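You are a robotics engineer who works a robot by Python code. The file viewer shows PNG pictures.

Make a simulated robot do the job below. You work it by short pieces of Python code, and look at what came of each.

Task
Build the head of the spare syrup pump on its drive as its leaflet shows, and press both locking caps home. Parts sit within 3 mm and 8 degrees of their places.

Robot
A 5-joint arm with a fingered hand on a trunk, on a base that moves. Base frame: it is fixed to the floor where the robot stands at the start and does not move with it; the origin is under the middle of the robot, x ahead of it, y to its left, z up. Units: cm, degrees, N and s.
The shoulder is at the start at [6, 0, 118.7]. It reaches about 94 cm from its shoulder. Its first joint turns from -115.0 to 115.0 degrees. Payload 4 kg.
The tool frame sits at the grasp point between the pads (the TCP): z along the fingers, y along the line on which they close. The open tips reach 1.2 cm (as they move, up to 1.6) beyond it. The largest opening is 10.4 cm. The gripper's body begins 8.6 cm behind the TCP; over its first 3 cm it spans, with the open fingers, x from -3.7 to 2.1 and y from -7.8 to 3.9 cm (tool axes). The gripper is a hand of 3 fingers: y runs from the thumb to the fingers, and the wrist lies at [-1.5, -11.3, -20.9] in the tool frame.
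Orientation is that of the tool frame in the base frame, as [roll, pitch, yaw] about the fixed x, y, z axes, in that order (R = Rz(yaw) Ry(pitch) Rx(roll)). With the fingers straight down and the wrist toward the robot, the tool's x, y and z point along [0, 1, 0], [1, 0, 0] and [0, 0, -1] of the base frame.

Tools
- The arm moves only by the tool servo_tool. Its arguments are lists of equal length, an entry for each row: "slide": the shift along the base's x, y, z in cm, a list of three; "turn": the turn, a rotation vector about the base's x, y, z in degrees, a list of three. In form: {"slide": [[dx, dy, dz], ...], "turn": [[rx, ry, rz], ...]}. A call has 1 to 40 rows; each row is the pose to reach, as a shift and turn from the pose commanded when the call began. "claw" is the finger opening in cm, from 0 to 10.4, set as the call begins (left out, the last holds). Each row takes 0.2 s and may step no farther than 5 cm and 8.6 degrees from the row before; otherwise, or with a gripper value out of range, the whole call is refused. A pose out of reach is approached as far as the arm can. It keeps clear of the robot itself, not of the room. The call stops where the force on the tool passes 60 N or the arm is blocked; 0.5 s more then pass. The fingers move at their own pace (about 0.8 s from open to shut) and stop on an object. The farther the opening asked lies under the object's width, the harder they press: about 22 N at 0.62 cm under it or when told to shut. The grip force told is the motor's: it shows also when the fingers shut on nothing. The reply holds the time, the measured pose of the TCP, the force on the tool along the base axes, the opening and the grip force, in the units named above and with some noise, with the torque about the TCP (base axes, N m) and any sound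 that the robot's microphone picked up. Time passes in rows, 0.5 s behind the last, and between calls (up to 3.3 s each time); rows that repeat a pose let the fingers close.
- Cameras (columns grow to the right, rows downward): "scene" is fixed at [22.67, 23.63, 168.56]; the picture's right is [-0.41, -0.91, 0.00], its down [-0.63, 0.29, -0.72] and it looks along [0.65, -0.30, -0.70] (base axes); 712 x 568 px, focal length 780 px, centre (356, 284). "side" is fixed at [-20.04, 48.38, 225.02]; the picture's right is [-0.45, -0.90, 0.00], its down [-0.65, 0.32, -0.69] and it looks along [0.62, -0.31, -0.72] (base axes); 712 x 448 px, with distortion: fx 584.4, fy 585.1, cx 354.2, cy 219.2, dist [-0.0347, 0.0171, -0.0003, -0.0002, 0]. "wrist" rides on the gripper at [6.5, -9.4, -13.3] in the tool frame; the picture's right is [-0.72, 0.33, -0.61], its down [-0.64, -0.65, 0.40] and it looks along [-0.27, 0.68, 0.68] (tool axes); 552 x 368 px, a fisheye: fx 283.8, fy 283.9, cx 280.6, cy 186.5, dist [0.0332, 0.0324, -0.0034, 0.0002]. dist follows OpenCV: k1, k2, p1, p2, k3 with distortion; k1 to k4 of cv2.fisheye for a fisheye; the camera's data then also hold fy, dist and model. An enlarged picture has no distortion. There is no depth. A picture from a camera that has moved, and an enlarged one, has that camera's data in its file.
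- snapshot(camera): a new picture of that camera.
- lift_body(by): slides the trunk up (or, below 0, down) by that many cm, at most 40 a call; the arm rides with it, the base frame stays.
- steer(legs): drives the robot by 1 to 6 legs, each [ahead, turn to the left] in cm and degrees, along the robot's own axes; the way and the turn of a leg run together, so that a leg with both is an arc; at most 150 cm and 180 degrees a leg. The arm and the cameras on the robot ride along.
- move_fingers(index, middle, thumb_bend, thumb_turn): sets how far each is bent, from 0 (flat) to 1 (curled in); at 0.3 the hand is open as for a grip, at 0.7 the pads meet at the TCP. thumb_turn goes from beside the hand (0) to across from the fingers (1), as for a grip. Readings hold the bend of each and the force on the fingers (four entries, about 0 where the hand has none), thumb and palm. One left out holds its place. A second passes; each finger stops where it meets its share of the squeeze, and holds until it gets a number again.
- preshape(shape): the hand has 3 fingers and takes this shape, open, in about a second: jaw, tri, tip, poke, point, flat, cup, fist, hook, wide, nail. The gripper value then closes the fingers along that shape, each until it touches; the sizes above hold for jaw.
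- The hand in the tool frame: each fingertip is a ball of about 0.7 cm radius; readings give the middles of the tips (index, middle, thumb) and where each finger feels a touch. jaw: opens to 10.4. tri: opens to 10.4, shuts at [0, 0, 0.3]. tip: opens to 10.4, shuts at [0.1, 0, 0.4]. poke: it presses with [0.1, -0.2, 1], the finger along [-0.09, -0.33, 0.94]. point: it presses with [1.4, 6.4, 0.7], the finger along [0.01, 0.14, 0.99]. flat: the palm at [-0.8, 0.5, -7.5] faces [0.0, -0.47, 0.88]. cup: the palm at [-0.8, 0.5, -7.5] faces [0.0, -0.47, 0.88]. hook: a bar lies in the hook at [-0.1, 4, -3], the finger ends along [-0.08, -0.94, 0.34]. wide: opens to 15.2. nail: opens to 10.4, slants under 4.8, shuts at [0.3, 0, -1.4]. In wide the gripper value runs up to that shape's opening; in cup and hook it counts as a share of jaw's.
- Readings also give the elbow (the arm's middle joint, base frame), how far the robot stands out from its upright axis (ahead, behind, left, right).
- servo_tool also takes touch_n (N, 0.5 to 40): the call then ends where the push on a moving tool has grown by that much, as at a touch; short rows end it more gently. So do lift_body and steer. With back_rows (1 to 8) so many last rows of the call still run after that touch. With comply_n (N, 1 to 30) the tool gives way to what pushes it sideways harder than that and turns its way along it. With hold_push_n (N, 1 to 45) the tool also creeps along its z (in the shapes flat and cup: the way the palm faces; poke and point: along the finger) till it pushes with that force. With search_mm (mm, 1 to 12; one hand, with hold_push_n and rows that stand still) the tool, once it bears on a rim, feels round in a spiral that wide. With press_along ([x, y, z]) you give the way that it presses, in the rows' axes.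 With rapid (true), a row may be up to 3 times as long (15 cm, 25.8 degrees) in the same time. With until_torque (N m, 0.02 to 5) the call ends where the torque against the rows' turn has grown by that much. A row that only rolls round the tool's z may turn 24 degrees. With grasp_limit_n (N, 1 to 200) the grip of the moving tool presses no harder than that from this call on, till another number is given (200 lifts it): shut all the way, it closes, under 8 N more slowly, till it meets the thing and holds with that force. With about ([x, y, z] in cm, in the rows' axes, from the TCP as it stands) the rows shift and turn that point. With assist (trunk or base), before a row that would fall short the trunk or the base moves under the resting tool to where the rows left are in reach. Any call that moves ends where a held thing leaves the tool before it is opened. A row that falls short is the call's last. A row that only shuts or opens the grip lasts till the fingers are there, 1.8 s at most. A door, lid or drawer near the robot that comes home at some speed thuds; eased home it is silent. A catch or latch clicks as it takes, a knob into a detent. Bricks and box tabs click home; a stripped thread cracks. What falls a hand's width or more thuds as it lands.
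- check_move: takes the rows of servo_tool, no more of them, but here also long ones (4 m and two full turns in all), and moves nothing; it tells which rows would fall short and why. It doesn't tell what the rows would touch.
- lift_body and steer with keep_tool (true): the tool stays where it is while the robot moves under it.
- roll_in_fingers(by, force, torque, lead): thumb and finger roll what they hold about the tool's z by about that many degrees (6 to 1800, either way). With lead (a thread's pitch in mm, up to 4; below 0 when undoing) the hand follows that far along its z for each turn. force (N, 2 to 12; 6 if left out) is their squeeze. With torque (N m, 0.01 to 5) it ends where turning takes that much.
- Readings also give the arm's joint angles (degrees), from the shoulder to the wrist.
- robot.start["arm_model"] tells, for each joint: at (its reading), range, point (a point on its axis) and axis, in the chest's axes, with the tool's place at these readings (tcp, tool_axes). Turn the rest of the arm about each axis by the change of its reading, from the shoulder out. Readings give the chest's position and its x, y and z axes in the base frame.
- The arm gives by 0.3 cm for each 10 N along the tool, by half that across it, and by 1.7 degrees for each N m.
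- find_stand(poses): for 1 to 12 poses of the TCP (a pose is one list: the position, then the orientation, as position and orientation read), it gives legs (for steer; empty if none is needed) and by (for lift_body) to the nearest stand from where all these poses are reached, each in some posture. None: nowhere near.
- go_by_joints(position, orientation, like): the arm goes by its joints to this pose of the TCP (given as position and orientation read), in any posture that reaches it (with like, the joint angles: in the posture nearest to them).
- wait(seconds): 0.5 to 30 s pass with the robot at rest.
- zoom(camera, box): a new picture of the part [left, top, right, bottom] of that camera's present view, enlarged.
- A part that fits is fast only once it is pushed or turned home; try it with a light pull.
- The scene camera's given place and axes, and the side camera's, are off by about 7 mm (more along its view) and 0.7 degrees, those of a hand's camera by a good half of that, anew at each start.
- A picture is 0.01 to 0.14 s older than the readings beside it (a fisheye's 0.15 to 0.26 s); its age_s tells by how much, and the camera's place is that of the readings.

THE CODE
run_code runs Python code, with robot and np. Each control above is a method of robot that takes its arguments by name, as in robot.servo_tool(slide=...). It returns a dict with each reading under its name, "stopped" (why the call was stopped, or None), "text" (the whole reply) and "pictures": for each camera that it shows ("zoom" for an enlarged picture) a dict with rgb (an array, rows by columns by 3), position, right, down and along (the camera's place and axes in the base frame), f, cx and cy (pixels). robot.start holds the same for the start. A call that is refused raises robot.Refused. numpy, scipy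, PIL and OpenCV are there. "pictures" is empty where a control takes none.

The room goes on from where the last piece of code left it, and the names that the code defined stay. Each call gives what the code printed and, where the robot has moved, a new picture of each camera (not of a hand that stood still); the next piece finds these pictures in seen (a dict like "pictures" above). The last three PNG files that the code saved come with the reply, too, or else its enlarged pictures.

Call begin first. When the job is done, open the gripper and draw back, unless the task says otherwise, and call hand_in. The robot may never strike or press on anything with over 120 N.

Request:
begin()

```text
The code runs in /workdir/runs/start0.
time: 0.0
position: [39.03, -19.88, 120.36]
orientation: [-180.0, -0.4, 56.0]
contact_force: [-1.1, -0.5, -0.5]
ft_torque: [-0.01, -0.03, 0.02]
gripper_width: 10.36
grasp_force: 0.0
shape: jaw
bend: [0.3, 0.3, 0.3, 0.97]
finger forces: [0.0, 0.1, 0.0, 0.0, 0.1, 0.0]
fingertips: [[0.55, 5.81, 0.31], [-1.11, 5.88, 0.32], [0.0, -5.86, 0.16]]
joint angles: [33.4, -17.8, 0.0, 131.6, 0.0, 29.2, 0.8]
elbow: [0.31, 3.68, 152.17]
trunk travel left (down, up): [-70.0, 29.0]
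robot x, y, heading: [0.13, 0.05, -0.0]
stands out: [45.3, 28.6, 32.6, 32.6]
chest position: [0.01, 0.15, 118.69]
chest axes: [[1.0, 0.0, 0.0], [0.0, 1.0, -0.0001], [0.0, 0.0001, 1.0]]
at 0 s; pictures: scene, wrist, side
```

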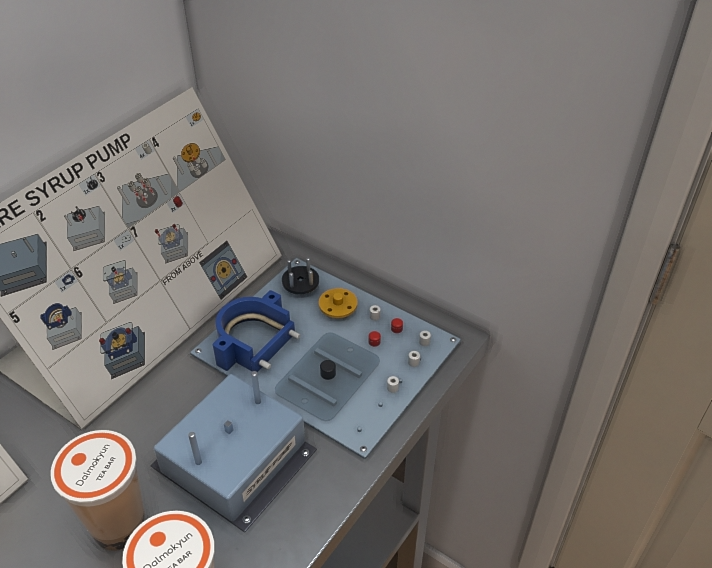

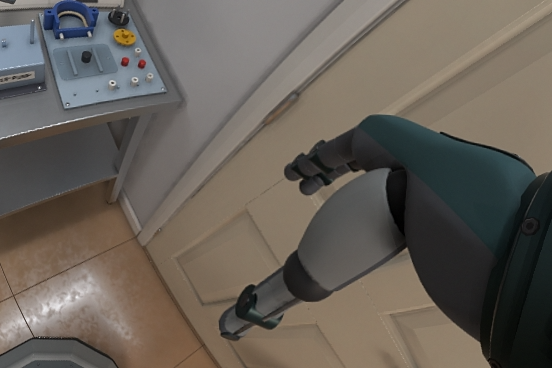

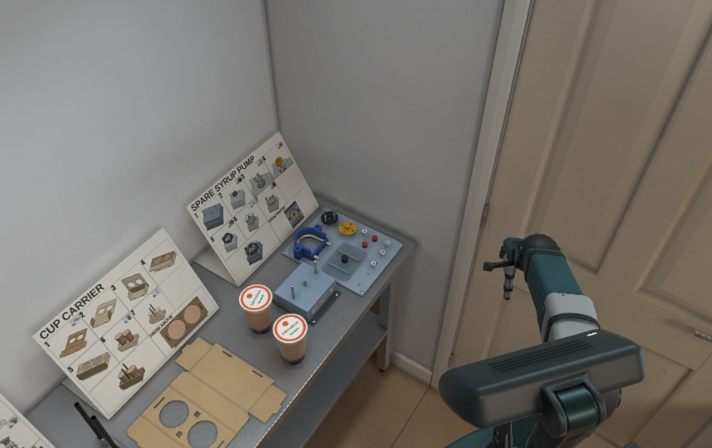

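```python
import json
from PIL import Image
print({k:v for k,v in robot.start.items() if k not in('pictures','text')})
for n,p in robot.start['pictures'].items():
    print(n,{k:v for k,v in p.items() if k!='rgb'})
def zoom(cam,box,name):
    r=robot.zoom(camera=cam,box=box)
    p=r['pictures']['zoom']
    Image.fromarray(p['rgb']).save(name)
    return p
z=zoom('scene',[0,80,290,430],'a.png'); print(z['rgb'].shape)
z=zoom('scene',[0,170,140,310],'b.png')
z=zoom('scene',[110,100,240,230],'c.png')
```

```text
{'stopped': None, 'time': 0.0, 'position': [39.03, -19.88, 120.36], 'orientation': [-180.0, -0.4, 56.0], 'contact_force': [-1.1, -0.5, -0.5], 'ft_torque': [-0.01, -0.03, 0.02], 'gripper_width': 10.36, 'grasp_force': 0.0, 'shape': 'jaw', 'bend': [0.3, 0.3, 0.3, 0.97], 'finger forces': [0.0, 0.1, 0.0, 0.0, 0.1, 0.0], 'fingertips': [[0.55, 5.81, 0.31], [-1.11, 5.88, 0.32], [0.0, -5.86, 0.16]], 'joint angles': [33.4, -17.8, 0.0, 131.6, 0.0, 29.2, 0.8], 'elbow': [0.31, 3.68, 152.17], 'trunk travel left (down, up)': [-70.0, 29.0], 'robot x, y, heading': [0.13, 0.05, -0.0], 'stands out': [45.3, 28.6, 32.6, 32.6], 'chest position': [0.01, 0.15, 118.69], 'chest axes': [[1.0, 0.0, 0.0], [0.0, 1.0, -0.0001], [0.0, 0.0001, 1.0]], 'arm_model': {'at': [33.38, -17.76, 0.0, 131.63, 0.0, 29.17, 0.81], 'range': [[-112.0, 112.0], [-18.0, 155.0], [0.0, 0.0], [2.0, 147.0], [0.0, 0.0], [-115.0, 115.0], [-172.0, 172.0]], 'point': [[6.0, -0.01, -9.99], [6.0, -0.01, 0.01], [3.41, 1.7, 9.7], [0.33, 3.73, 33.47], [10.26, -2.81, 32.29], [28.67, -14.95, 22.53], [32.19, -17.26, 16.94]], 'axis': [[0.0, 0.0001, -1.0], [0.5502, 0.835, 0.0], [0.0, 0.0, 0.0], [0.5502, 0.835, 0.0], [0.0, 0.0, 0.0], [0.5502, 0.835, 0.0], [0.5021, -0.3309, -0.799]], 'slides': [False, False, False, False, False, False, False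], 'tcp': [39.01, -19.89, 1.62], 'tool_axes': [[0.5596, 0.8287, 0.0086], [0.8287, -0.5596, -0.0006], [0.0043, 0.0074, -1.0]]}}
scene {'position': array([ 22.67,  23.63, 168.56]), 'right': array([-0.4122, -0.9111,  0.    ]), 'down': array([-0.6346,  0.2871, -0.7176]), 'along': array([ 0.6538, -0.2958, -0.6965]), 'f': 780.3, 'cx': 356.0, 'cy': 284.0, 'age_s': 0.085}
wrist {'position': array([ 34.76,  -9.41, 133.58]), 'right': array([-0.1356, -0.7825,  0.6077]), 'down': array([-0.8974, -0.1629, -0.4101]), 'along': array([ 0.4199, -0.601 , -0.6801]), 'f': 283.8, 'cx': 280.6, 'cy': 186.5, 'fy': 283.9, 'dist': array([ 0.0332,  0.0324, -0.0034,  0.0002]), 'model': 'fisheye', 'age_s': 0.206}
side {'position': array([-20.04,  48.38, 225.02]), 'right': array([-0.4455, -0.8953,  0.    ]), 'down': array([-0.6458,  0.3214, -0.6925]), 'along': array([ 0.62  , -0.3085, -0.7214]), 'f': 584.4, 'cx': 354.2, 'cy': 219.2, 'fy': 585.1, 'dist': array([-0.0347,  0.0171, -0.0003, -0.0002,  0.    ]), 'model': 'radial', 'age_s': 0.064}
(568, 712, 3)
at 0 s; pictures: a.png, b.png, c.png
```

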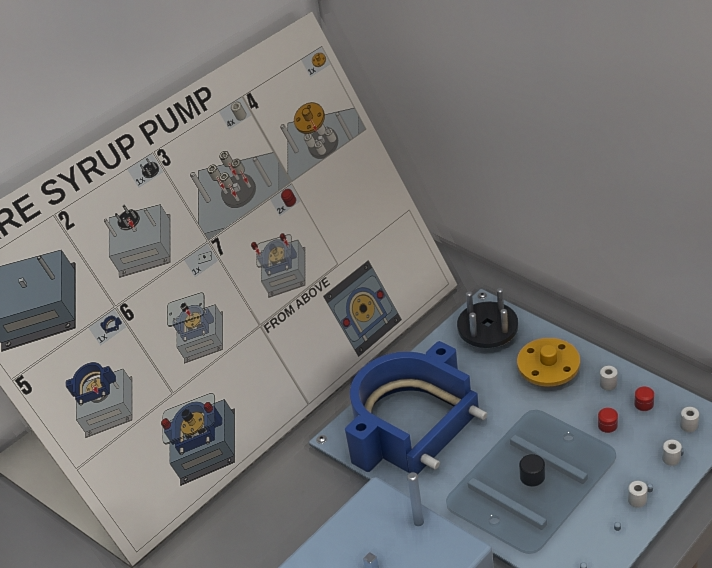

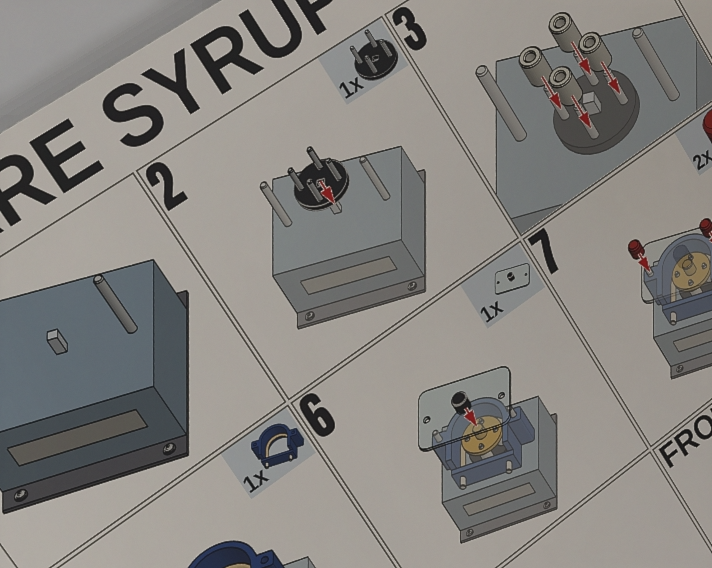

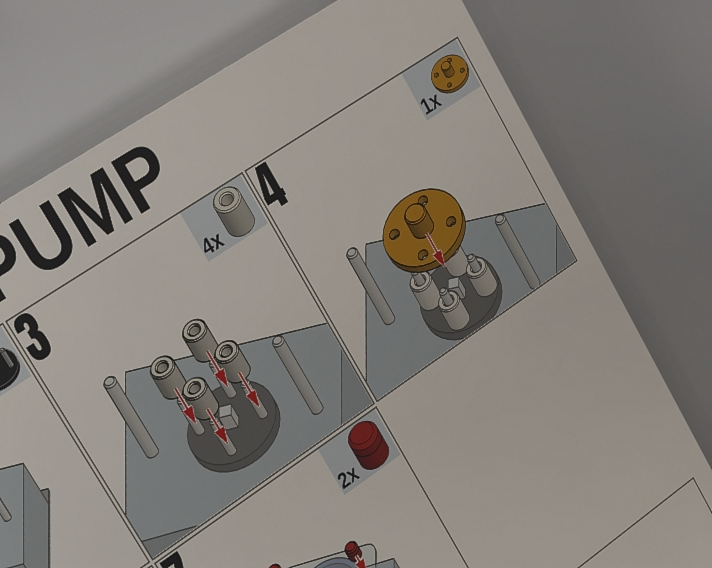

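```python
z=zoom('scene',[20,260,160,400],'a.png')
z=zoom('scene',[140,190,270,310],'b.png')
z=zoom('scene',[80,225,170,315],'c.png')
```

```text
at 0 s; pictures: a.png, b.png, c.png
```

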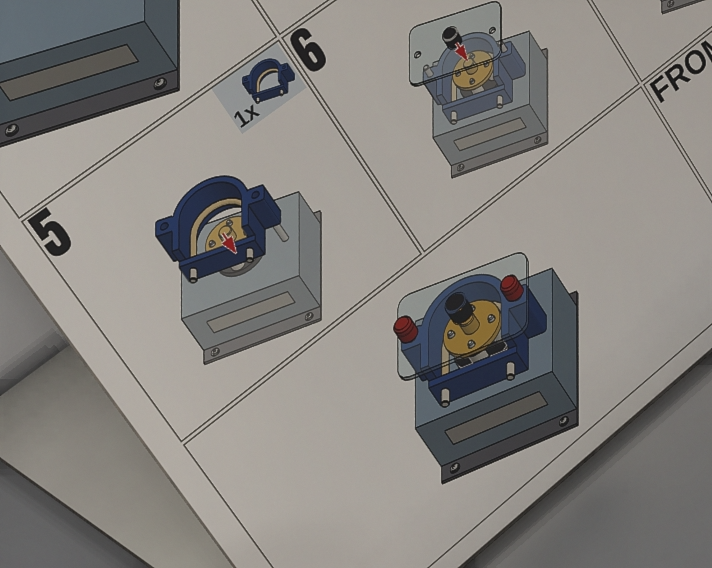

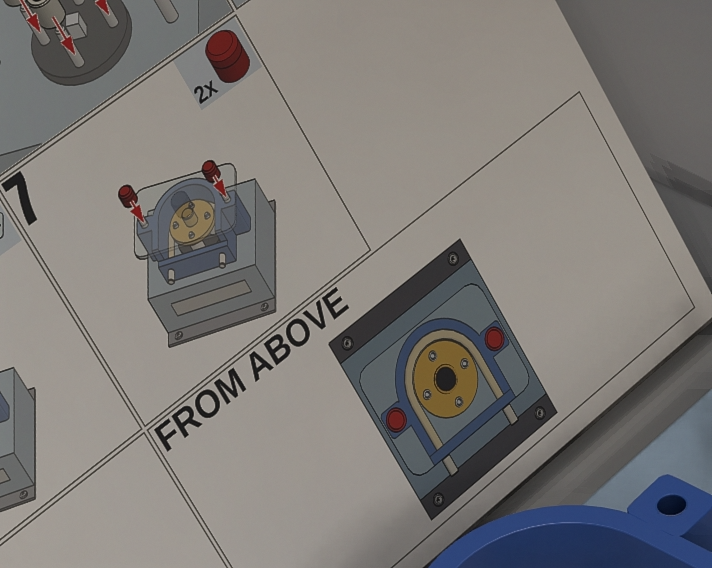

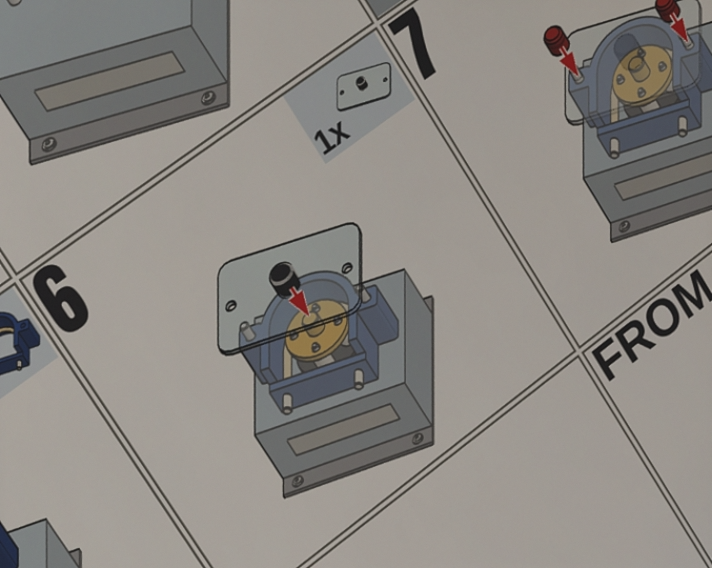

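```python
z=zoom('scene',[200,250,360,385],'a.png')
z=zoom('scene',[320,280,470,420],'b.png')
z=zoom('scene',[140,360,330,540],'c.png')
```

```text
at 0 s; pictures: a.png, b.png, c.png
```

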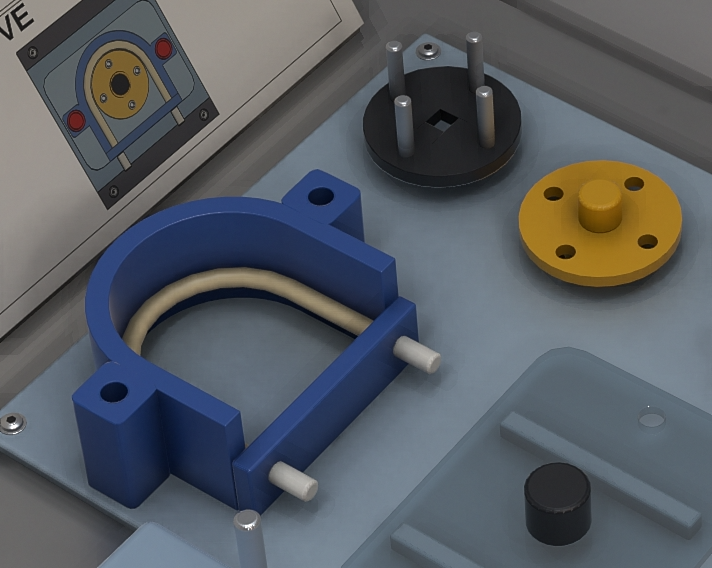

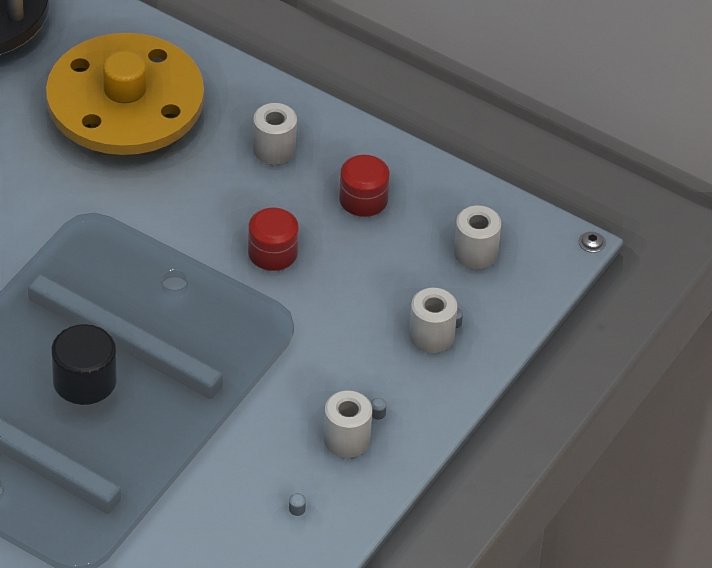

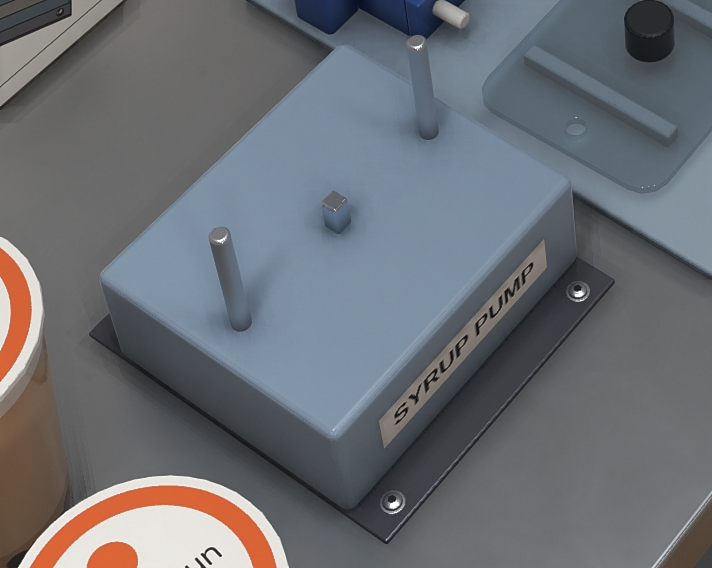

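```python
import cv2
from scipy.spatial.transform import Rotation as Rot
np.set_printoptions(precision=2,suppress=True,linewidth=160)
def camR(p): return np.array([p['right'],p['down'],p['along']],float)
def Kof(p): return np.array([[p['f'],0,p['cx']],[0,p.get('fy',p['f']),p['cy']],[0,0,1.]])
def ray(p,uv):
    uv=np.array(uv,float).reshape(-1,1,2)
    m=p.get('model')
    if m=='fisheye': n=cv2.fisheye.undistortPoints(uv,Kof(p),np.array(p['dist'],float))
    elif m=='radial': n=cv2.undistortPoints(uv,Kof(p),np.array(p['dist'],float))
    else: n=cv2.undistortPoints(uv,Kof(p),None)
    n=n.reshape(-1,2); d=np.c_[n,np.ones(len(n))]@camR(p)
    d/=np.linalg.norm(d,axis=1)[:,None]
    return d[0] if len(d)==1 else d
def proj(p,X):
    X=np.array(X,float).reshape(-1,3); c=(X-p['position'])@camR(p).T
    m=p.get('model')
    if m=='fisheye': u,_=cv2.fisheye.projectPoints(c.reshape(-1,1,3),np.zeros(3),np.zeros(3),Kof(p),np.array(p['dist'],float))
    elif m=='radial': u,_=cv2.projectPoints(c,np.zeros(3),np.zeros(3),Kof(p),np.array(p['dist'],float))
    else: u,_=cv2.projectPoints(c,np.zeros(3),np.zeros(3),Kof(p),None)
    u=u.reshape(-1,2); return u[0] if len(u)==1 else u
def onz(p,uv,z):
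    d=ray(p,uv); o=np.array(p['position'],float)
    if d.ndim==1: return o+d*(z-o[2])/d[2]
    return o+d*((z-o[2])/d[:,2])[:,None]
def tri(obs):
    A=np.zeros((3,3));b=np.zeros(3)
    for p,uv in obs:
        d=ray(p,uv);M=np.eye(3)-np.outer(d,d);A+=M;b+=M@np.array(p['position'],float)
    X=np.linalg.solve(A,b)
    e=[np.linalg.norm(np.cross(X-p['position'],ray(p,uv))) for p,uv in obs]
    return X,np.array(e)
def meta(p): return {k:v for k,v in p.items() if k!='rgb'}
zs1=zoom('side',[270,195,420,335],'a.png'); print(meta(zs1))
zc1=zoom('scene',[140,250,480,540],'b.png'); print(meta(zc1))
z=zoom('side',[400,200,712,448],'c.png')
```

```text
{'position': array([-20.04,  48.38, 225.02]), 'right': array([-0.45, -0.9 ,  0.  ]), 'down': array([-0.65,  0.32, -0.69]), 'along': array([ 0.62, -0.31, -0.72]), 'f': 1873.7, 'cx': 385.5, 'cy': 77.4, 'age_s': 0.064}
{'position': array([ 22.67,  23.63, 168.56]), 'right': array([-0.41, -0.91,  0.  ]), 'down': array([-0.63,  0.29, -0.72]), 'along': array([ 0.65, -0.3 , -0.7 ]), 'f': 1528.3, 'cx': 446.1, 'cy': 66.6, 'age_s': 0.085}
at 0 s; pictures: a.png, b.png, c.png
```

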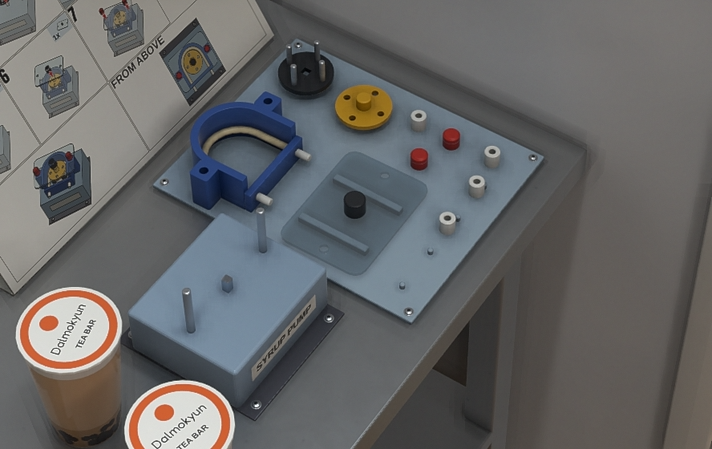

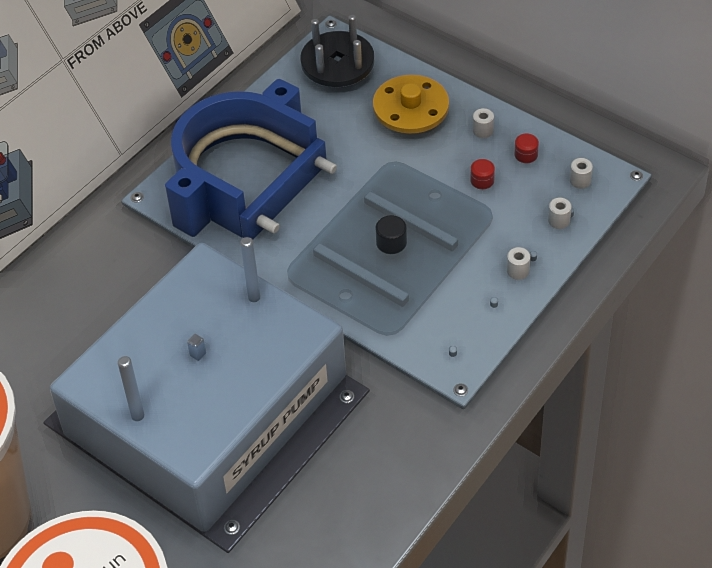

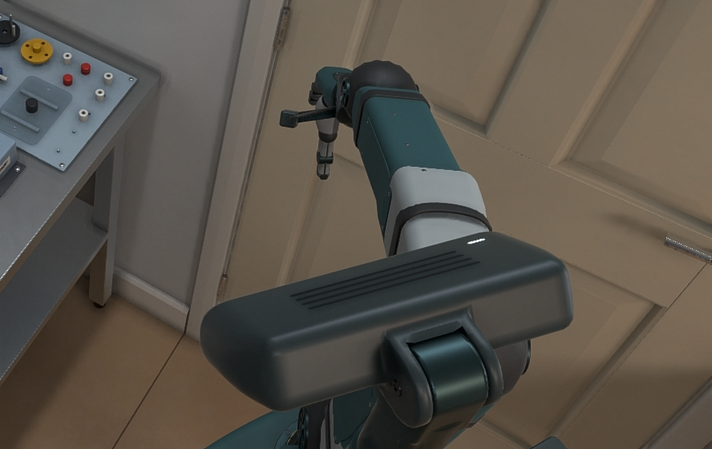

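```python
zw=zoom('wrist',[0,0,190,127],'a.png'); print(meta(zw), zw['rgb'].shape)
for nm,a,b in [('screwFR',(533,157),(637,175)),('screwFL',(408,311),(461,389)),('screwBL',(164,182),(138,197)),('postL',(187,291),(125,360)),('postR',(260,210),(247,240)),('dscrew1',(256,405),(232,527)),('dscrew2',(329,318),(347,396))]:
    print(nm,tri([(zs1,a),(zc1,b)]))
```

```text
{'position': array([ 34.76,  -9.41, 133.58]), 'right': array([-0.14, -0.78,  0.61]), 'down': array([-0.9 , -0.16, -0.41]), 'along': array([ 0.42, -0.6 , -0.68]), 'f': 426.9, 'cx': 694.3, 'cy': 553.2, 'age_s': 0.206} (552, 552, 3)
screwFR (array([ 85.36, -20.43,  83.78]), array([0.42, 0.42]))
screwFL (array([80.22, -3.81, 73.68]), array([0.21, 0.21]))
screwBL (array([98.28, 14.  , 84.21]), array([0.31, 0.31]))
postL (array([78.09, 19.2 , 93.26]), array([0.33, 0.33]))
postR (array([82.72,  9.99, 94.52]), array([0.34, 0.34]))
dscrew1 (array([73.21, 15.55, 79.43]), array([0.27, 0.27]))
dscrew2 (array([79.66,  5.1 , 78.8 ]), array([0.32, 0.32]))
at 0 s; pictures: a.png
```

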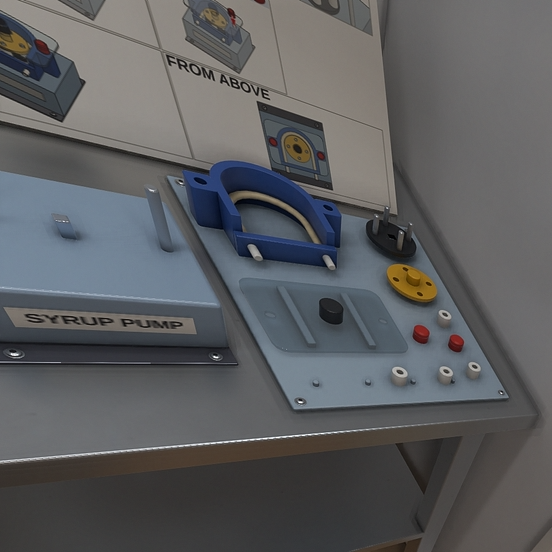

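```python
for nm,a,b,c in [('screwFR',(533,157),(637,175),(498,393)),('screwFL',(408,311),(461,389),(301,401)),('screwBL',(164,182),(138,197),(180,182)),('postR',(260,210),(247,240),(151,187)),('dscrew1',(256,405),(232,527),(14,353)),('dscrew2',(329,318),(347,396),(216,356)),('shaft',(227,279),(196,340),(61,218))]:
    print(nm,tri([(zc1,b),(zw,c)]),tri([(zs1,a),(zc1,b),(zw,c)]))
```

```text
screwFR (array([ 86.29, -20.79,  83.05]), array([0.13, 0.13])) (array([ 85.54, -20.55,  83.57]), array([0.44, 0.41, 0.05]))
screwFL (array([74.97, -1.12, 82.67]), array([0.03, 0.03])) (array([74.83, -1.08, 82.44]), array([0.5 , 0.21, 0.29]))
screwBL (array([99.76, 13.7 , 83.14]), array([0.1, 0.1])) (array([99.35, 13.72, 83.2 ]), array([0.48, 0.18, 0.34]))
postR (array([83.57,  9.77, 94.06]), array([0.04, 0.04])) (array([83.25,  9.8 , 94.05]), array([0.48, 0.22, 0.27]))
dscrew1 (array([71.77, 15.92, 82.52]), array([0.04, 0.04])) (array([71.68, 15.98, 82.23]), array([0.47, 0.2 , 0.28]))
dscrew2 (array([77.75,  5.92, 82.44]), array([0.06, 0.06])) (array([77.51,  5.94, 82.34]), array([0.51, 0.21, 0.31]))
shaft (array([80.77, 14.5 , 89.79]), array([0.06, 0.06])) (array([80.54, 14.53, 89.71]), array([0.47, 0.19, 0.29]))
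at 0 s; pictures: none, as the robot has not moved
```

```python
S0=robot.start['pictures']['scene']
th=np.radians(31); V=np.array([np.cos(th),np.sin(th),0]); U=np.array([np.sin(th),-np.cos(th),0])
sh=np.array([80.77,14.5,0])
def uv(X): return np.array([(X-sh)@U,(X-sh)@V,X[2]])
for nm,px,z in [('rotor',(337,57),84),('yellow knob',(411,90),85.5),('roll1',(484,115),84.6),('roll2',(581,165),84.6),('roll3',(560,205),84.6),('roll4',(518,256),84.6),('cap1',(527,142),84.4),('cap2',(483,168),84.4),('coverknob',(391,228),85.5),('hL',(184,182),86.3),('hR',(281,91),86.3),('postL',(125,360),94.06),('postR',(247,240),94.06),('shaft',(196,340),89.8),('tablecorner',(708,163),82.3),('edge',(400,560),82.3),('leafR',(298,8),82.3),('leafL',(0,268),82.3)]:
    X=onz(zc1,px,z);print(nm,X,uv(X))
for nm,px,z in [('cup1',(93,465),97),('cup2',(168,550),97),('leaftop',(192,88),110),('leafbl',(82,428),82.3)]:
    X=onz(S0,px,z);print(nm,X,uv(X))
sd=robot.start['pictures']['side']
print(tri([(S0,(93,465)),(sd,(256,297))]),tri([(S0,(192,88)),(sd,(277,132))]))
for px in [(385,371),(432,387),(437,383)]: print(onz(sd,px,0),uv(onz(sd,px,0)))
```

```text
rotor [106.65  -4.79  84.  ] [29.86 12.25 84.  ]
yellow knob [99.4  -8.12 85.5 ] [28.99  4.31 85.5 ]
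roll1 [ 95.45 -12.48  84.6 ] [30.69 -1.31 84.6 ]
roll2 [ 87.85 -16.81  84.6 ] [ 30.48 -10.06  84.6 ]
roll3 [ 85.03 -13.6   84.6 ] [ 26.29 -10.82  84.6 ]
roll4 [82.08 -8.77 84.6 ] [ 20.62 -10.86  84.6 ]
cap1 [ 91.74 -14.3   84.4 ] [30.34 -5.43 84.4 ]
cap2 [ 90.73 -10.16  84.4 ] [26.27 -4.16 84.4 ]
coverknob [87.38 -1.39 85.5 ] [17.02 -2.52 85.5 ]
hL [96.81 10.71 86.3 ] [11.51 11.8  86.3 ]
hR [102.63   1.23  86.3 ] [22.64 11.91 86.3 ]
postL [77.91 19.23 94.06] [-5.53 -0.02 94.06]
postR [83.53  9.79 94.06] [ 5.46 -0.06 94.06]
shaft [80.7  14.53 89.8 ] [-0.06 -0.05 89.8 ]
tablecorner [ 85.83 -26.82  82.3 ] [ 38.02 -16.94  82.3 ]
edge [65.55  7.31 82.3 ] [ -1.68 -16.75  82.3 ]
leafR [115.26  -4.55  82.3 ] [34.09 19.75 82.3 ]
leafL [97.96 24.5  82.3 ] [ 0.28 19.89 82.3 ]
cup1 [76.2  30.09 97.  ] [-15.72   4.11  97.  ]
cup2 [63.48 25.27 97.  ] [-18.14  -9.27  97.  ]
leaftop [124.74   3.62 110.  ] [ 31.98  32.09 110.  ]
leafbl [93.58 31.65 82.3 ] [-8.11 19.82 82.3 ]
(array([76.6 , 30.15, 96.18]), array([0.17, 0.17])) (array([123.94,   3.97, 110.35]), array([0.23, 0.23]))
[ 86.9  -19.56   0.  ] [ 32.36 -12.29   0.  ]
[ 71.51 -33.64   0.  ] [ 36.5  -32.74   0.  ]
[ 72.13 -36.5    0.  ] [ 39.27 -33.67   0.  ]
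at 0 s; pictures: none, as the robot has not moved
```

```python
last=dict(robot.start)
LOG=[]
def upd(r):
    global last
    for k,v in r.items():
        if k!='pictures': last[k]=v
    return r
def brief(r=None):
    r=r or last
    print('t',r['time'],'pos',r['position'],'ori',r['orientation'],'F',r['contact_force'],'T',r['ft_torque'],'w',r['gripper_width'],'g',r['grasp_force'],'stop',r['stopped'])
def Rof(o): return Rot.from_euler('xyz',o,degrees=True)
def shoulder():
    c=np.array(last['chest position']);ax=np.array(last['chest axes'])
    return c+6*ax[0]
def nat_az(P,S=None):
    S=shoulder() if S is None else S
    d=np.array(P[:2])-S[:2]; r=np.hypot(*d)
    return np.degrees(np.arctan2(d[1],d[0])-np.arcsin(1.5/r))
def Rnat(P,pitch=0,S=None):
    az=nat_az(P,S)
    # pitch>0: fingers lean outward (away from robot)
    return Rot.from_euler('z',az,degrees=True)*Rot.from_euler('y',-pitch,degrees=True)*Rot.from_euler('xyz',[180,0,90],degrees=True)
def cur_pitch():
    M=Rof(last['orientation']).as_matrix(); az=np.radians(nat_az(last['position']))
    return np.degrees(np.arctan2(M[0,2]*np.cos(az)+M[1,2]*np.sin(az),-M[2,2]))
def rows_to(P,pitch=0,step=3.0,astep=5.0,hold=1):
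    P0=np.array(last['position'],float);R0=Rof(last['orientation']);P=np.array(P,float)
    p0=cur_pitch()
    ang=np.degrees((Rnat(P,pitch)*R0.inv()).magnitude())
    n=int(max(1,np.ceil(np.linalg.norm(P-P0)/step),np.ceil(ang/astep)))
    sl=[];tu=[]
    for i in range(1,n+1):
        s=i/n;Q=P0+(P-P0)*s
        sl.append((Q-P0).tolist());tu.append((Rnat(Q,p0+(pitch-p0)*s)*R0.inv()).as_rotvec(degrees=True).tolist())
    for i in range(hold): sl.append(sl[-1]);tu.append(tu[-1])
    return sl,tu
def goto(P,pitch=0,step=3.0,astep=5.0,hold=1,quiet=False,**kw):
    sl,tu=rows_to(P,pitch,step,astep,hold)
    r=upd(robot.servo_tool(slide=sl,turn=tu,**kw))
    if not quiet: brief(r)
    return r
sl,tu=rows_to([44,14,120.4]); print(robot.check_move(slide=sl,turn=tu)['text'])
r=goto([44,14,120.4]); print(r['text'])
```

```text
would fall short: row 1, 2, 3, 4, 5, 6, 7, 8, 9, 10, 11, 12, 13 (row 1: joint 2 at its end (1 is at the shoulder); short by 2.4 cm and 4.0 degrees; another posture of the arm reaches the last pose; with assist the robot looks for a place from which the rows are in reach)
fingertips at the last pose, as now bent (base frame): [[49.3, 16.3, 120.0], [49.9, 14.8, 119.9], [38.4, 12.2, 120.1]]
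t 0.5 pos [39.21, -19.51, 120.41] ori [179.9, -0.5, 56.5] F [-0.2, 0.4, -0.8] T [0.01, 0.0, 0.03] w 10.36 g 0.0 stop None
time: 0.5
position: [39.21, -19.51, 120.41]
orientation: [179.9, -0.5, 56.5]
contact_force: [-0.2, 0.4, -0.8]
ft_torque: [0.01, 0.0, 0.03]
gripper_width: 10.36
grasp_force: 0.0
shape: jaw
bend: [0.3, 0.3, 0.3, 0.97]
finger forces: [0.1, 0.0, 0.1, 0.1, 0.0, 0.0]
fingertips: [[0.55, 5.81, 0.31], [-1.11, 5.88, 0.32], [0.0, -5.86, 0.16]]
joint angles: [32.8, -17.8, 0.0, 131.7, 0.0, 29.2, 0.8]
elbow: [0.31, 3.68, 152.17]
out of reach, approached as far as the arm can: row 1 (row 1: joint 2 at its end (1 is at the shoulder); short by 2.4 cm and 4.0 degrees)
joints allow a turn about the tool's z of: [0.0, 0.0]
trunk travel left (down, up): [-70.0, 29.0]
robot x, y, heading: [0.13, 0.05, -0.0]
stands out: [45.5, 28.6, 32.6, 32.6]
chest position: [0.01, 0.16, 118.69]
chest axes: [[1.0, 0.0, 0.0], [0.0, 1.0, -0.0001], [0.0, 0.0001, 1.0]]
at 0 s; pictures: scene, wrist, side
```

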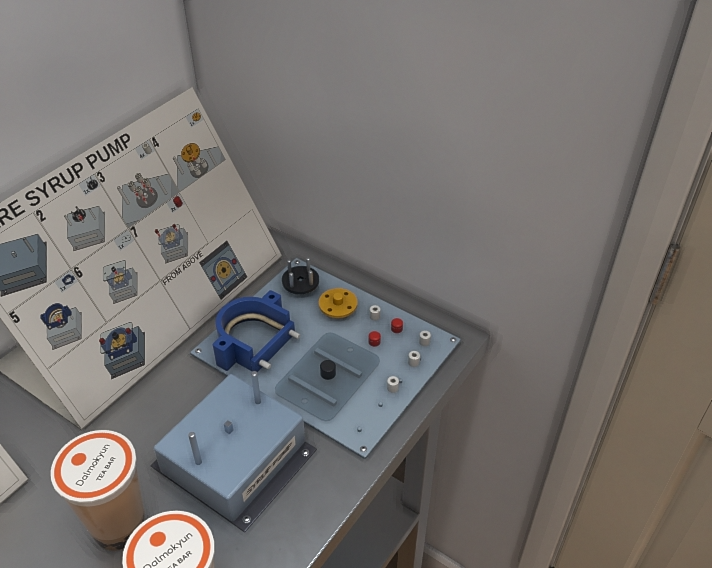

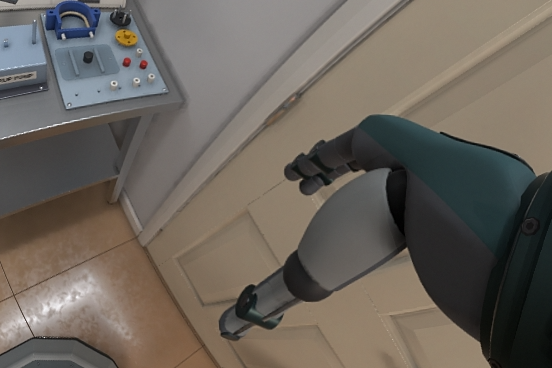

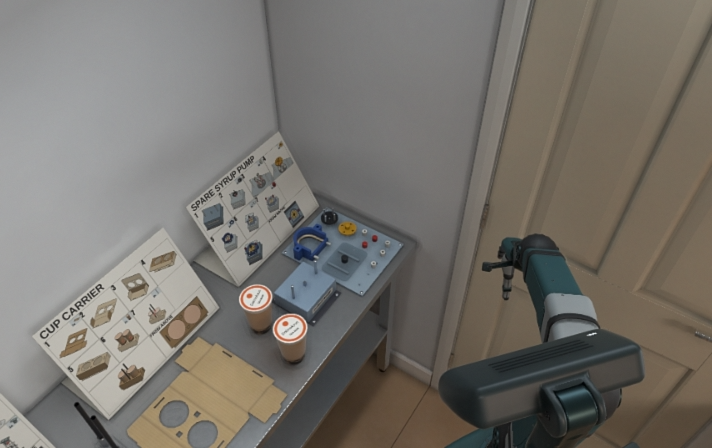

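```python
r=goto([48,-17,118]); r=goto([46,22,118]); print(r['text'])
print(np.array([80.77,14.5])-5*U[:2]-57*V[:2])
```

```text
t 2.0 pos [47.86, -17.09, 117.88] ori [-179.6, 0.2, 66.2] F [0.2, -0.2, 0.4] T [-0.03, 0.02, 0.02] w 10.36 g 0.0 stop None
t 5.4 pos [46.18, 22.04, 117.98] ori [-180.0, -0.1, 116.4] F [-0.3, 0.1, 0.2] T [-0.02, 0.0, -0.03] w 10.36 g 0.0 stop None
time: 5.4
position: [46.18, 22.04, 117.98]
orientation: [-180.0, -0.1, 116.4]
contact_force: [-0.3, 0.1, 0.2]
ft_torque: [-0.02, 0.0, -0.03]
gripper_width: 10.36
grasp_force: 0.0
shape: jaw
bend: [0.3, 0.3, 0.3, 0.97]
finger forces: [0.0, 0.1, 0.0, 0.1, 0.1, 0.0]
fingertips: [[0.55, 5.81, 0.31], [-1.11, 5.88, 0.32], [0.0, -5.86, 0.16]]
joint angles: [-26.8, -3.7, 0.0, 122.5, 0.0, 24.0, 0.4]
elbow: [7.39, 0.77, 152.7]
joints allow a turn about the tool's z of: [0.0, 0.0]
trunk travel left (down, up): [-70.0, 29.0]
robot x, y, heading: [0.13, 0.05, -0.0]
stands out: [53.9, 28.6, 32.6, 32.6]
chest position: [0.01, 0.16, 118.69]
chest axes: [[1.0, 0.0, 0.0], [0.0, 1.0, -0.0002], [0.0, 0.0002, 1.0]]
[ 29.34 -10.57]
at 5 s; pictures: scene, wrist, side
```

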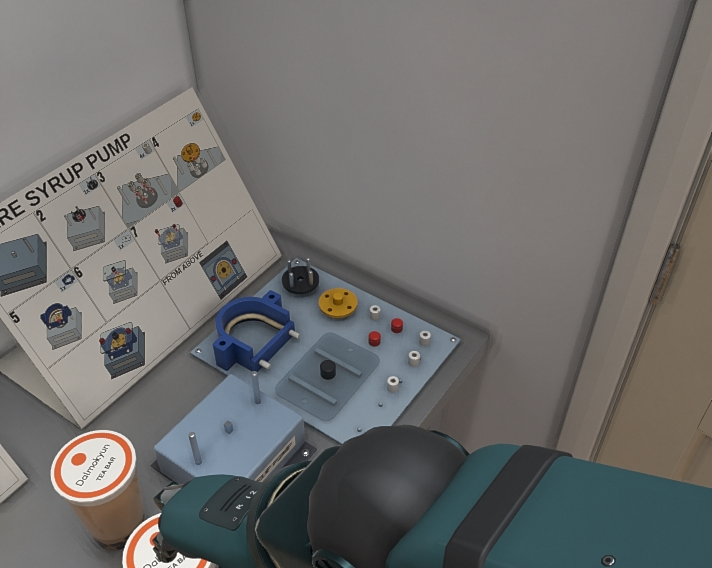

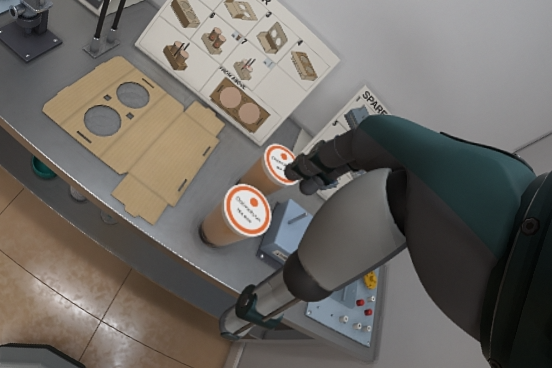

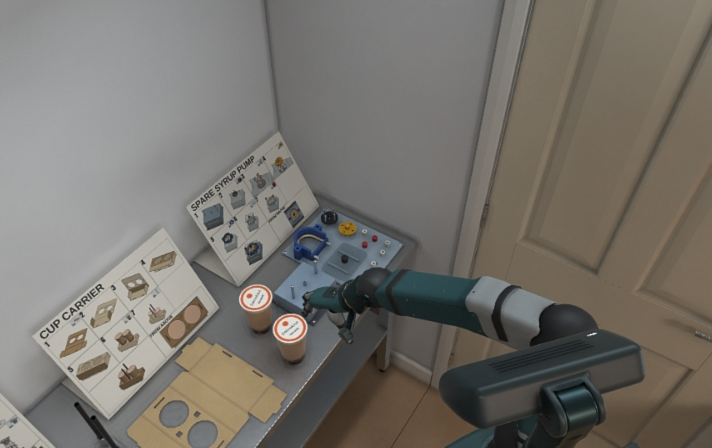

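```python
r=upd(robot.steer(legs=[[0,-10],[26,0]])); print(r['text'])
for n,p in r['pictures'].items(): print(n,meta(p))
```

```text
time: 7.7
position: [74.25, 9.14, 117.97]
orientation: [-180.0, -0.3, 106.3]
contact_force: [0.0, -0.3, 0.3]
ft_torque: [-0.01, 0.02, 0.01]
gripper_width: 10.36
grasp_force: 0.0
shape: jaw
bend: [0.3, 0.3, 0.3, 0.97]
finger forces: [0.1, 0.0, 0.0, 0.0, 0.0, 0.0]
fingertips: [[0.55, 5.81, 0.31], [-1.11, 5.88, 0.32], [0.0, -5.86, 0.16]]
joint angles: [-26.8, -3.7, 0.0, 122.5, 0.0, 24.1, 0.5]
elbow: [32.15, -5.18, 152.8]
trunk travel left (down, up): [-70.0, 29.0]
robot x, y, heading: [24.71, -4.44, -10.0]
stands out: [54.0, 28.6, 32.6, 32.6]
chest position: [24.94, -4.47, 118.59]
chest axes: [[0.9845, -0.1753, -0.0014], [0.1753, 0.9845, -0.0001], [0.0014, -0.0001, 1.0]]
at 8 s; pictures: scene, wrist, side
```

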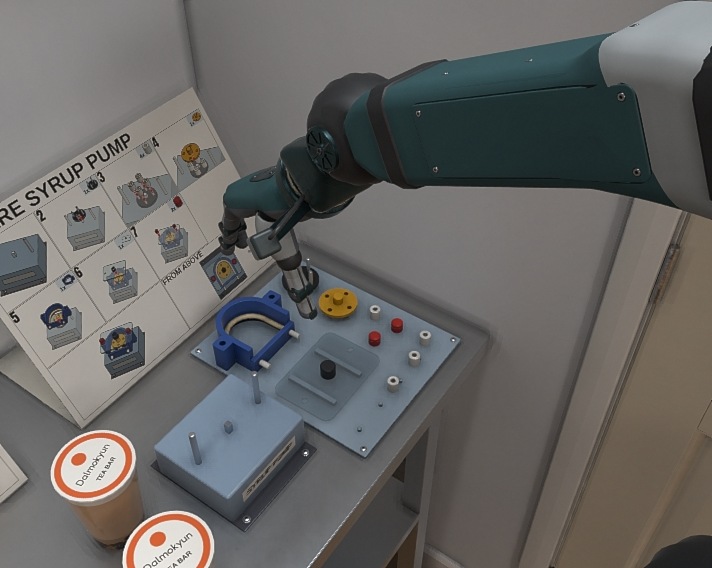

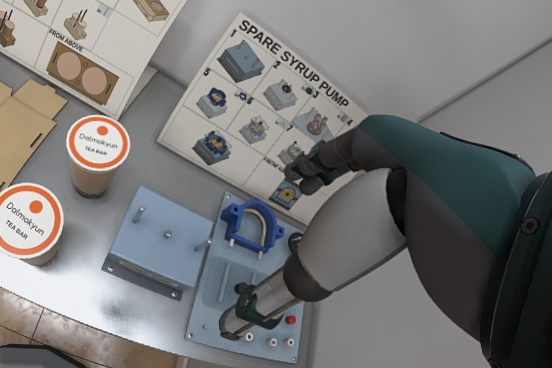

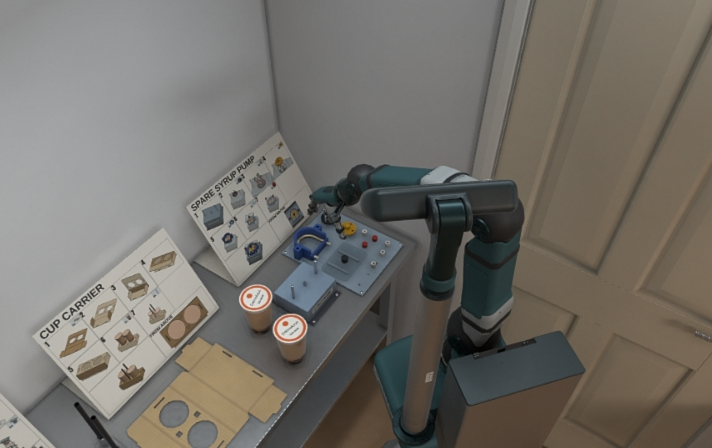

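```python
def arc_rows(az1,r1,z1,n=None):
    S=shoulder();P0=np.array(last['position']);R0=Rof(last['orientation'])
    d=P0-S;a0=np.degrees(np.arctan2(d[1],d[0]));r0=np.hypot(d[0],d[1])
    n=n or int(max(np.ceil(abs(az1-a0)/3.5),np.ceil(abs(r1-r0)/2),1))
    sl=[];tu=[]
    for i in range(1,n+1):
        s=i/n;a=np.radians(a0+(az1-a0)*s);rr=r0+(r1-r0)*s
        Q=np.array([S[0]+rr*np.cos(a),S[1]+rr*np.sin(a),P0[2]+(z1-P0[2])*s])
        sl.append((Q-P0).tolist());tu.append((Rnat(Q)*R0.inv()).as_rotvec(degrees=True).tolist())
    return sl,tu
sl,tu=arc_rows(100,55,112); print(len(sl),robot.check_move(slide=sl,turn=tu)['text'])
sl,tu=arc_rows(-115,55,112,n=38); print(len(sl),robot.check_move(slide=sl,turn=tu)['text'])
z=zoom('side',[330,150,650,448],'a.png')
```

```text
24 would fall short: row 24 (row 24: the arm would meet the robot's body; short by 3.8 cm and 4.0 degrees; no clear posture reaches the last pose from here; with assist the robot looks for a place from which the rows are in reach)
fingertips at the last pose, as now bent (base frame): [[19.7, 54.3, 111.8], [21.4, 54.7, 111.7], [22.0, 42.9, 111.9]]
38 every row is in reach
fingertips at the last pose, as now bent (base frame): [[5.4, -60.8, 111.8], [3.8, -60.1, 111.7], [10.1, -50.0, 111.9]]
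at 8 s; pictures: scene, wrist, side, a.png
```

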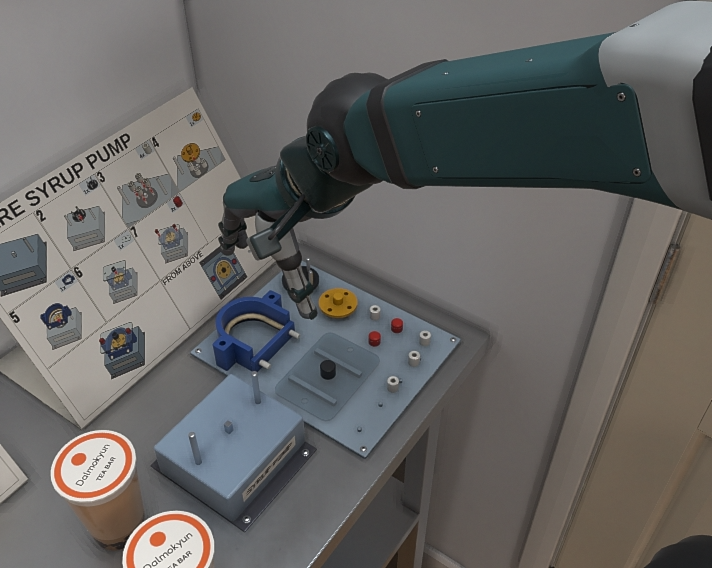

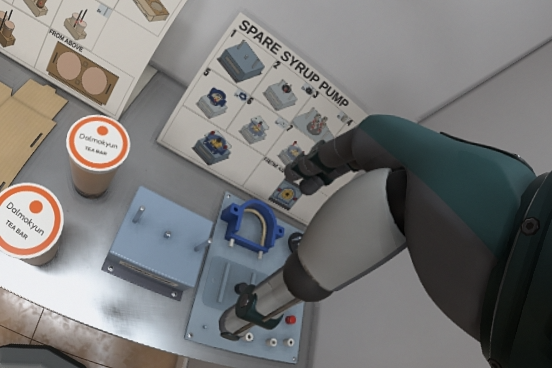

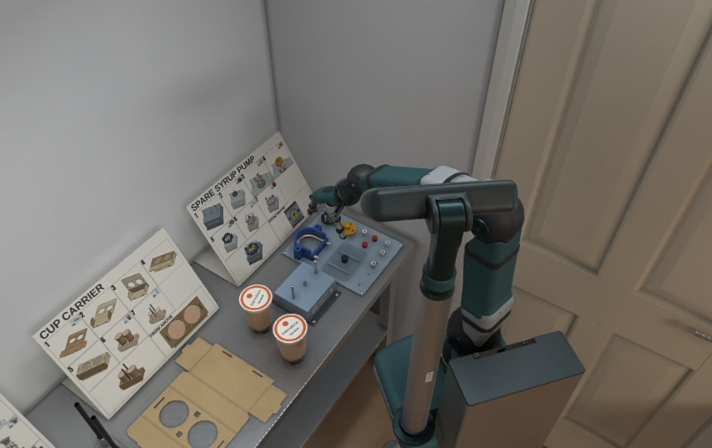

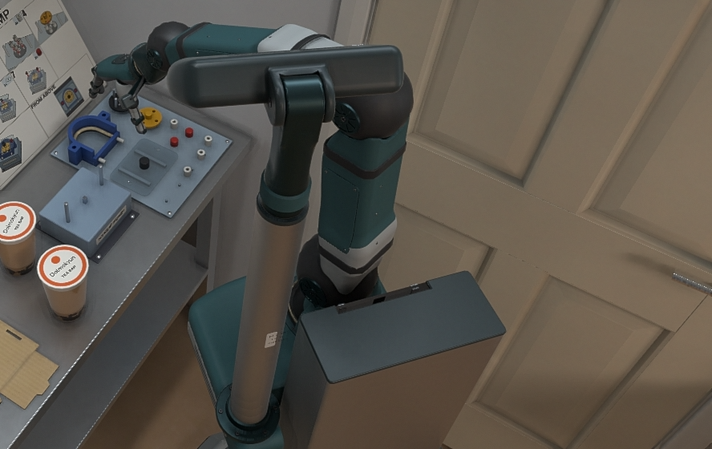

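```python
r=upd(robot.steer(legs=[[0,-25]],keep_tool=True)); brief(r); print(r['robot x, y, heading'],r['stands out'])
r=upd(robot.steer(legs=[[0,-24]],keep_tool=True)); print(r['text'])
print(uv(shoulder()),uv(np.array(last['chest position'])))
```

```text
t 10.3 pos [74.08, 9.3, 117.98] ori [-180.0, -0.7, 106.8] F [0.2, -0.6, 1.3] T [0.02, -0.01, 0.0] w 10.36 g 0.1 stop None
[24.97, -4.28, -21.1] [48.3, 28.6, 35.7, 32.6]
time: 13.0
position: [74.18, 8.93, 118.09]
orientation: [-180.0, -1.2, 107.1]
contact_force: [0.9, -0.9, -0.4]
ft_torque: [-0.01, 0.0, 0.0]
gripper_width: 10.36
grasp_force: 0.0
shape: jaw
bend: [0.3, 0.3, 0.3, 0.97]
finger forces: [0.1, 0.0, 0.0, 0.0, 0.0, 0.0]
fingertips: [[0.55, 5.81, 0.31], [-1.11, 5.88, 0.32], [0.0, -5.86, 0.16]]
joint angles: [-53.1, -0.9, 0.0, 119.5, 0.0, 24.4, 2.0]
elbow: [32.72, -6.75, 152.53]
trunk travel left (down, up): [-70.0, 29.0]
robot x, y, heading: [24.65, -4.51, -34.5]
stands out: [39.6, 28.6, 45.1, 32.6]
chest position: [24.83, -4.39, 118.64]
chest axes: [[0.8245, -0.5659, -0.0001], [0.5659, 0.8245, -0.0003], [0.0002, 0.0002, 1.0]]
cut short: leg 1
[ -7.16 -55.19 118.64] [-12.62 -57.68 118.64]
at 13 s; pictures: scene, wrist, side
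```

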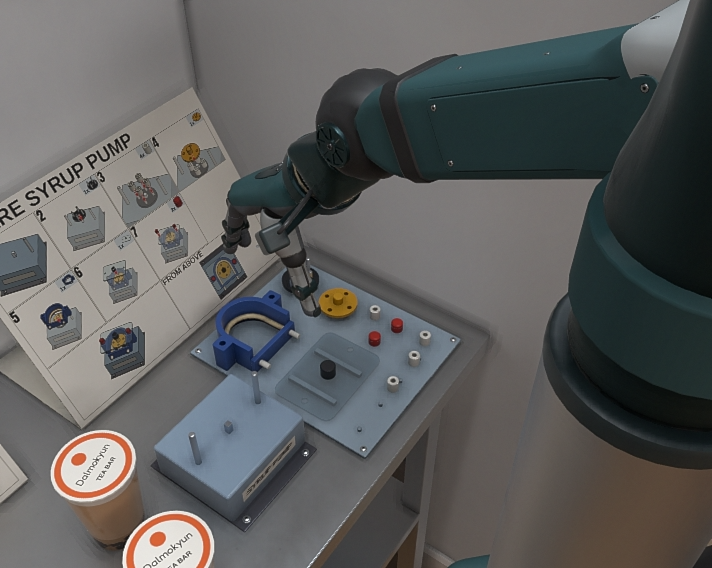

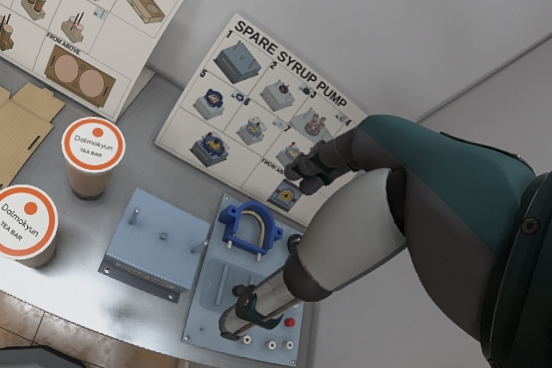

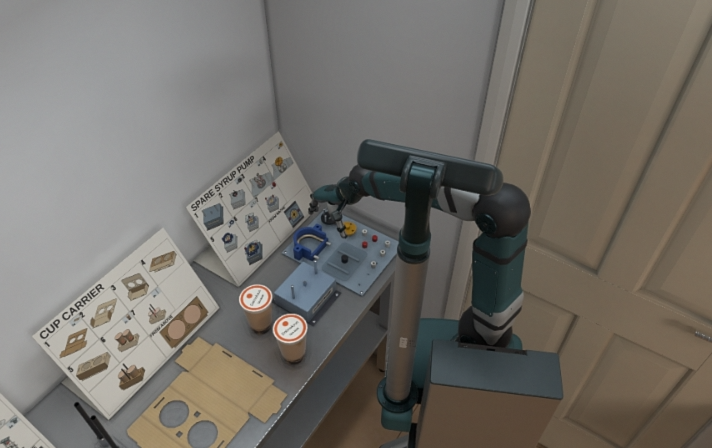

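```python
sl,tu=arc_rows(42,47,118); r=upd(robot.servo_tool(slide=sl,turn=tu)); brief(r)
r=upd(robot.steer(legs=[[0,-24.5]])); print(r['text'])
print(uv(shoulder()),uv(np.array(last['chest position'])))
```

```text
t 14.9 pos [64.83, 23.48, 118.02] ori [-179.8, 0.1, 130.0] F [-0.9, 0.3, 0.1] T [-0.03, -0.01, 0.0] w 10.36 g 0.0 stop None
time: 16.6
position: [72.82, 4.32, 117.98]
orientation: [-179.7, -0.1, 105.2]
contact_force: [-0.9, 0.2, -0.1]
ft_torque: [0.01, 0.04, -0.03]
gripper_width: 10.36
grasp_force: 0.0
shape: jaw
bend: [0.3, 0.3, 0.3, 0.97]
finger forces: [0.0, 0.1, 0.1, 0.1, 0.1, 0.0]
fingertips: [[0.55, 5.81, 0.31], [-1.11, 5.88, 0.32], [0.0, -5.86, 0.16]]
joint angles: [-74.6, -1.5, 0.0, 120.1, 0.0, 24.7, 0.1]
elbow: [30.53, -8.61, 152.53]
trunk travel left (down, up): [-70.0, 29.0]
robot x, y, heading: [24.76, -4.55, -59.2]
stands out: [28.6, 28.6, 53.1, 32.6]
chest position: [24.82, -4.38, 118.63]
chest axes: [[0.5115, -0.8593, 0.0002], [0.8593, 0.5115, -0.0002], [0.0001, 0.0002, 1.0]]
[ -6.63 -57.71 118.63] [-12.63 -57.68 118.63]
at 17 s; pictures: scene, wrist, side
```

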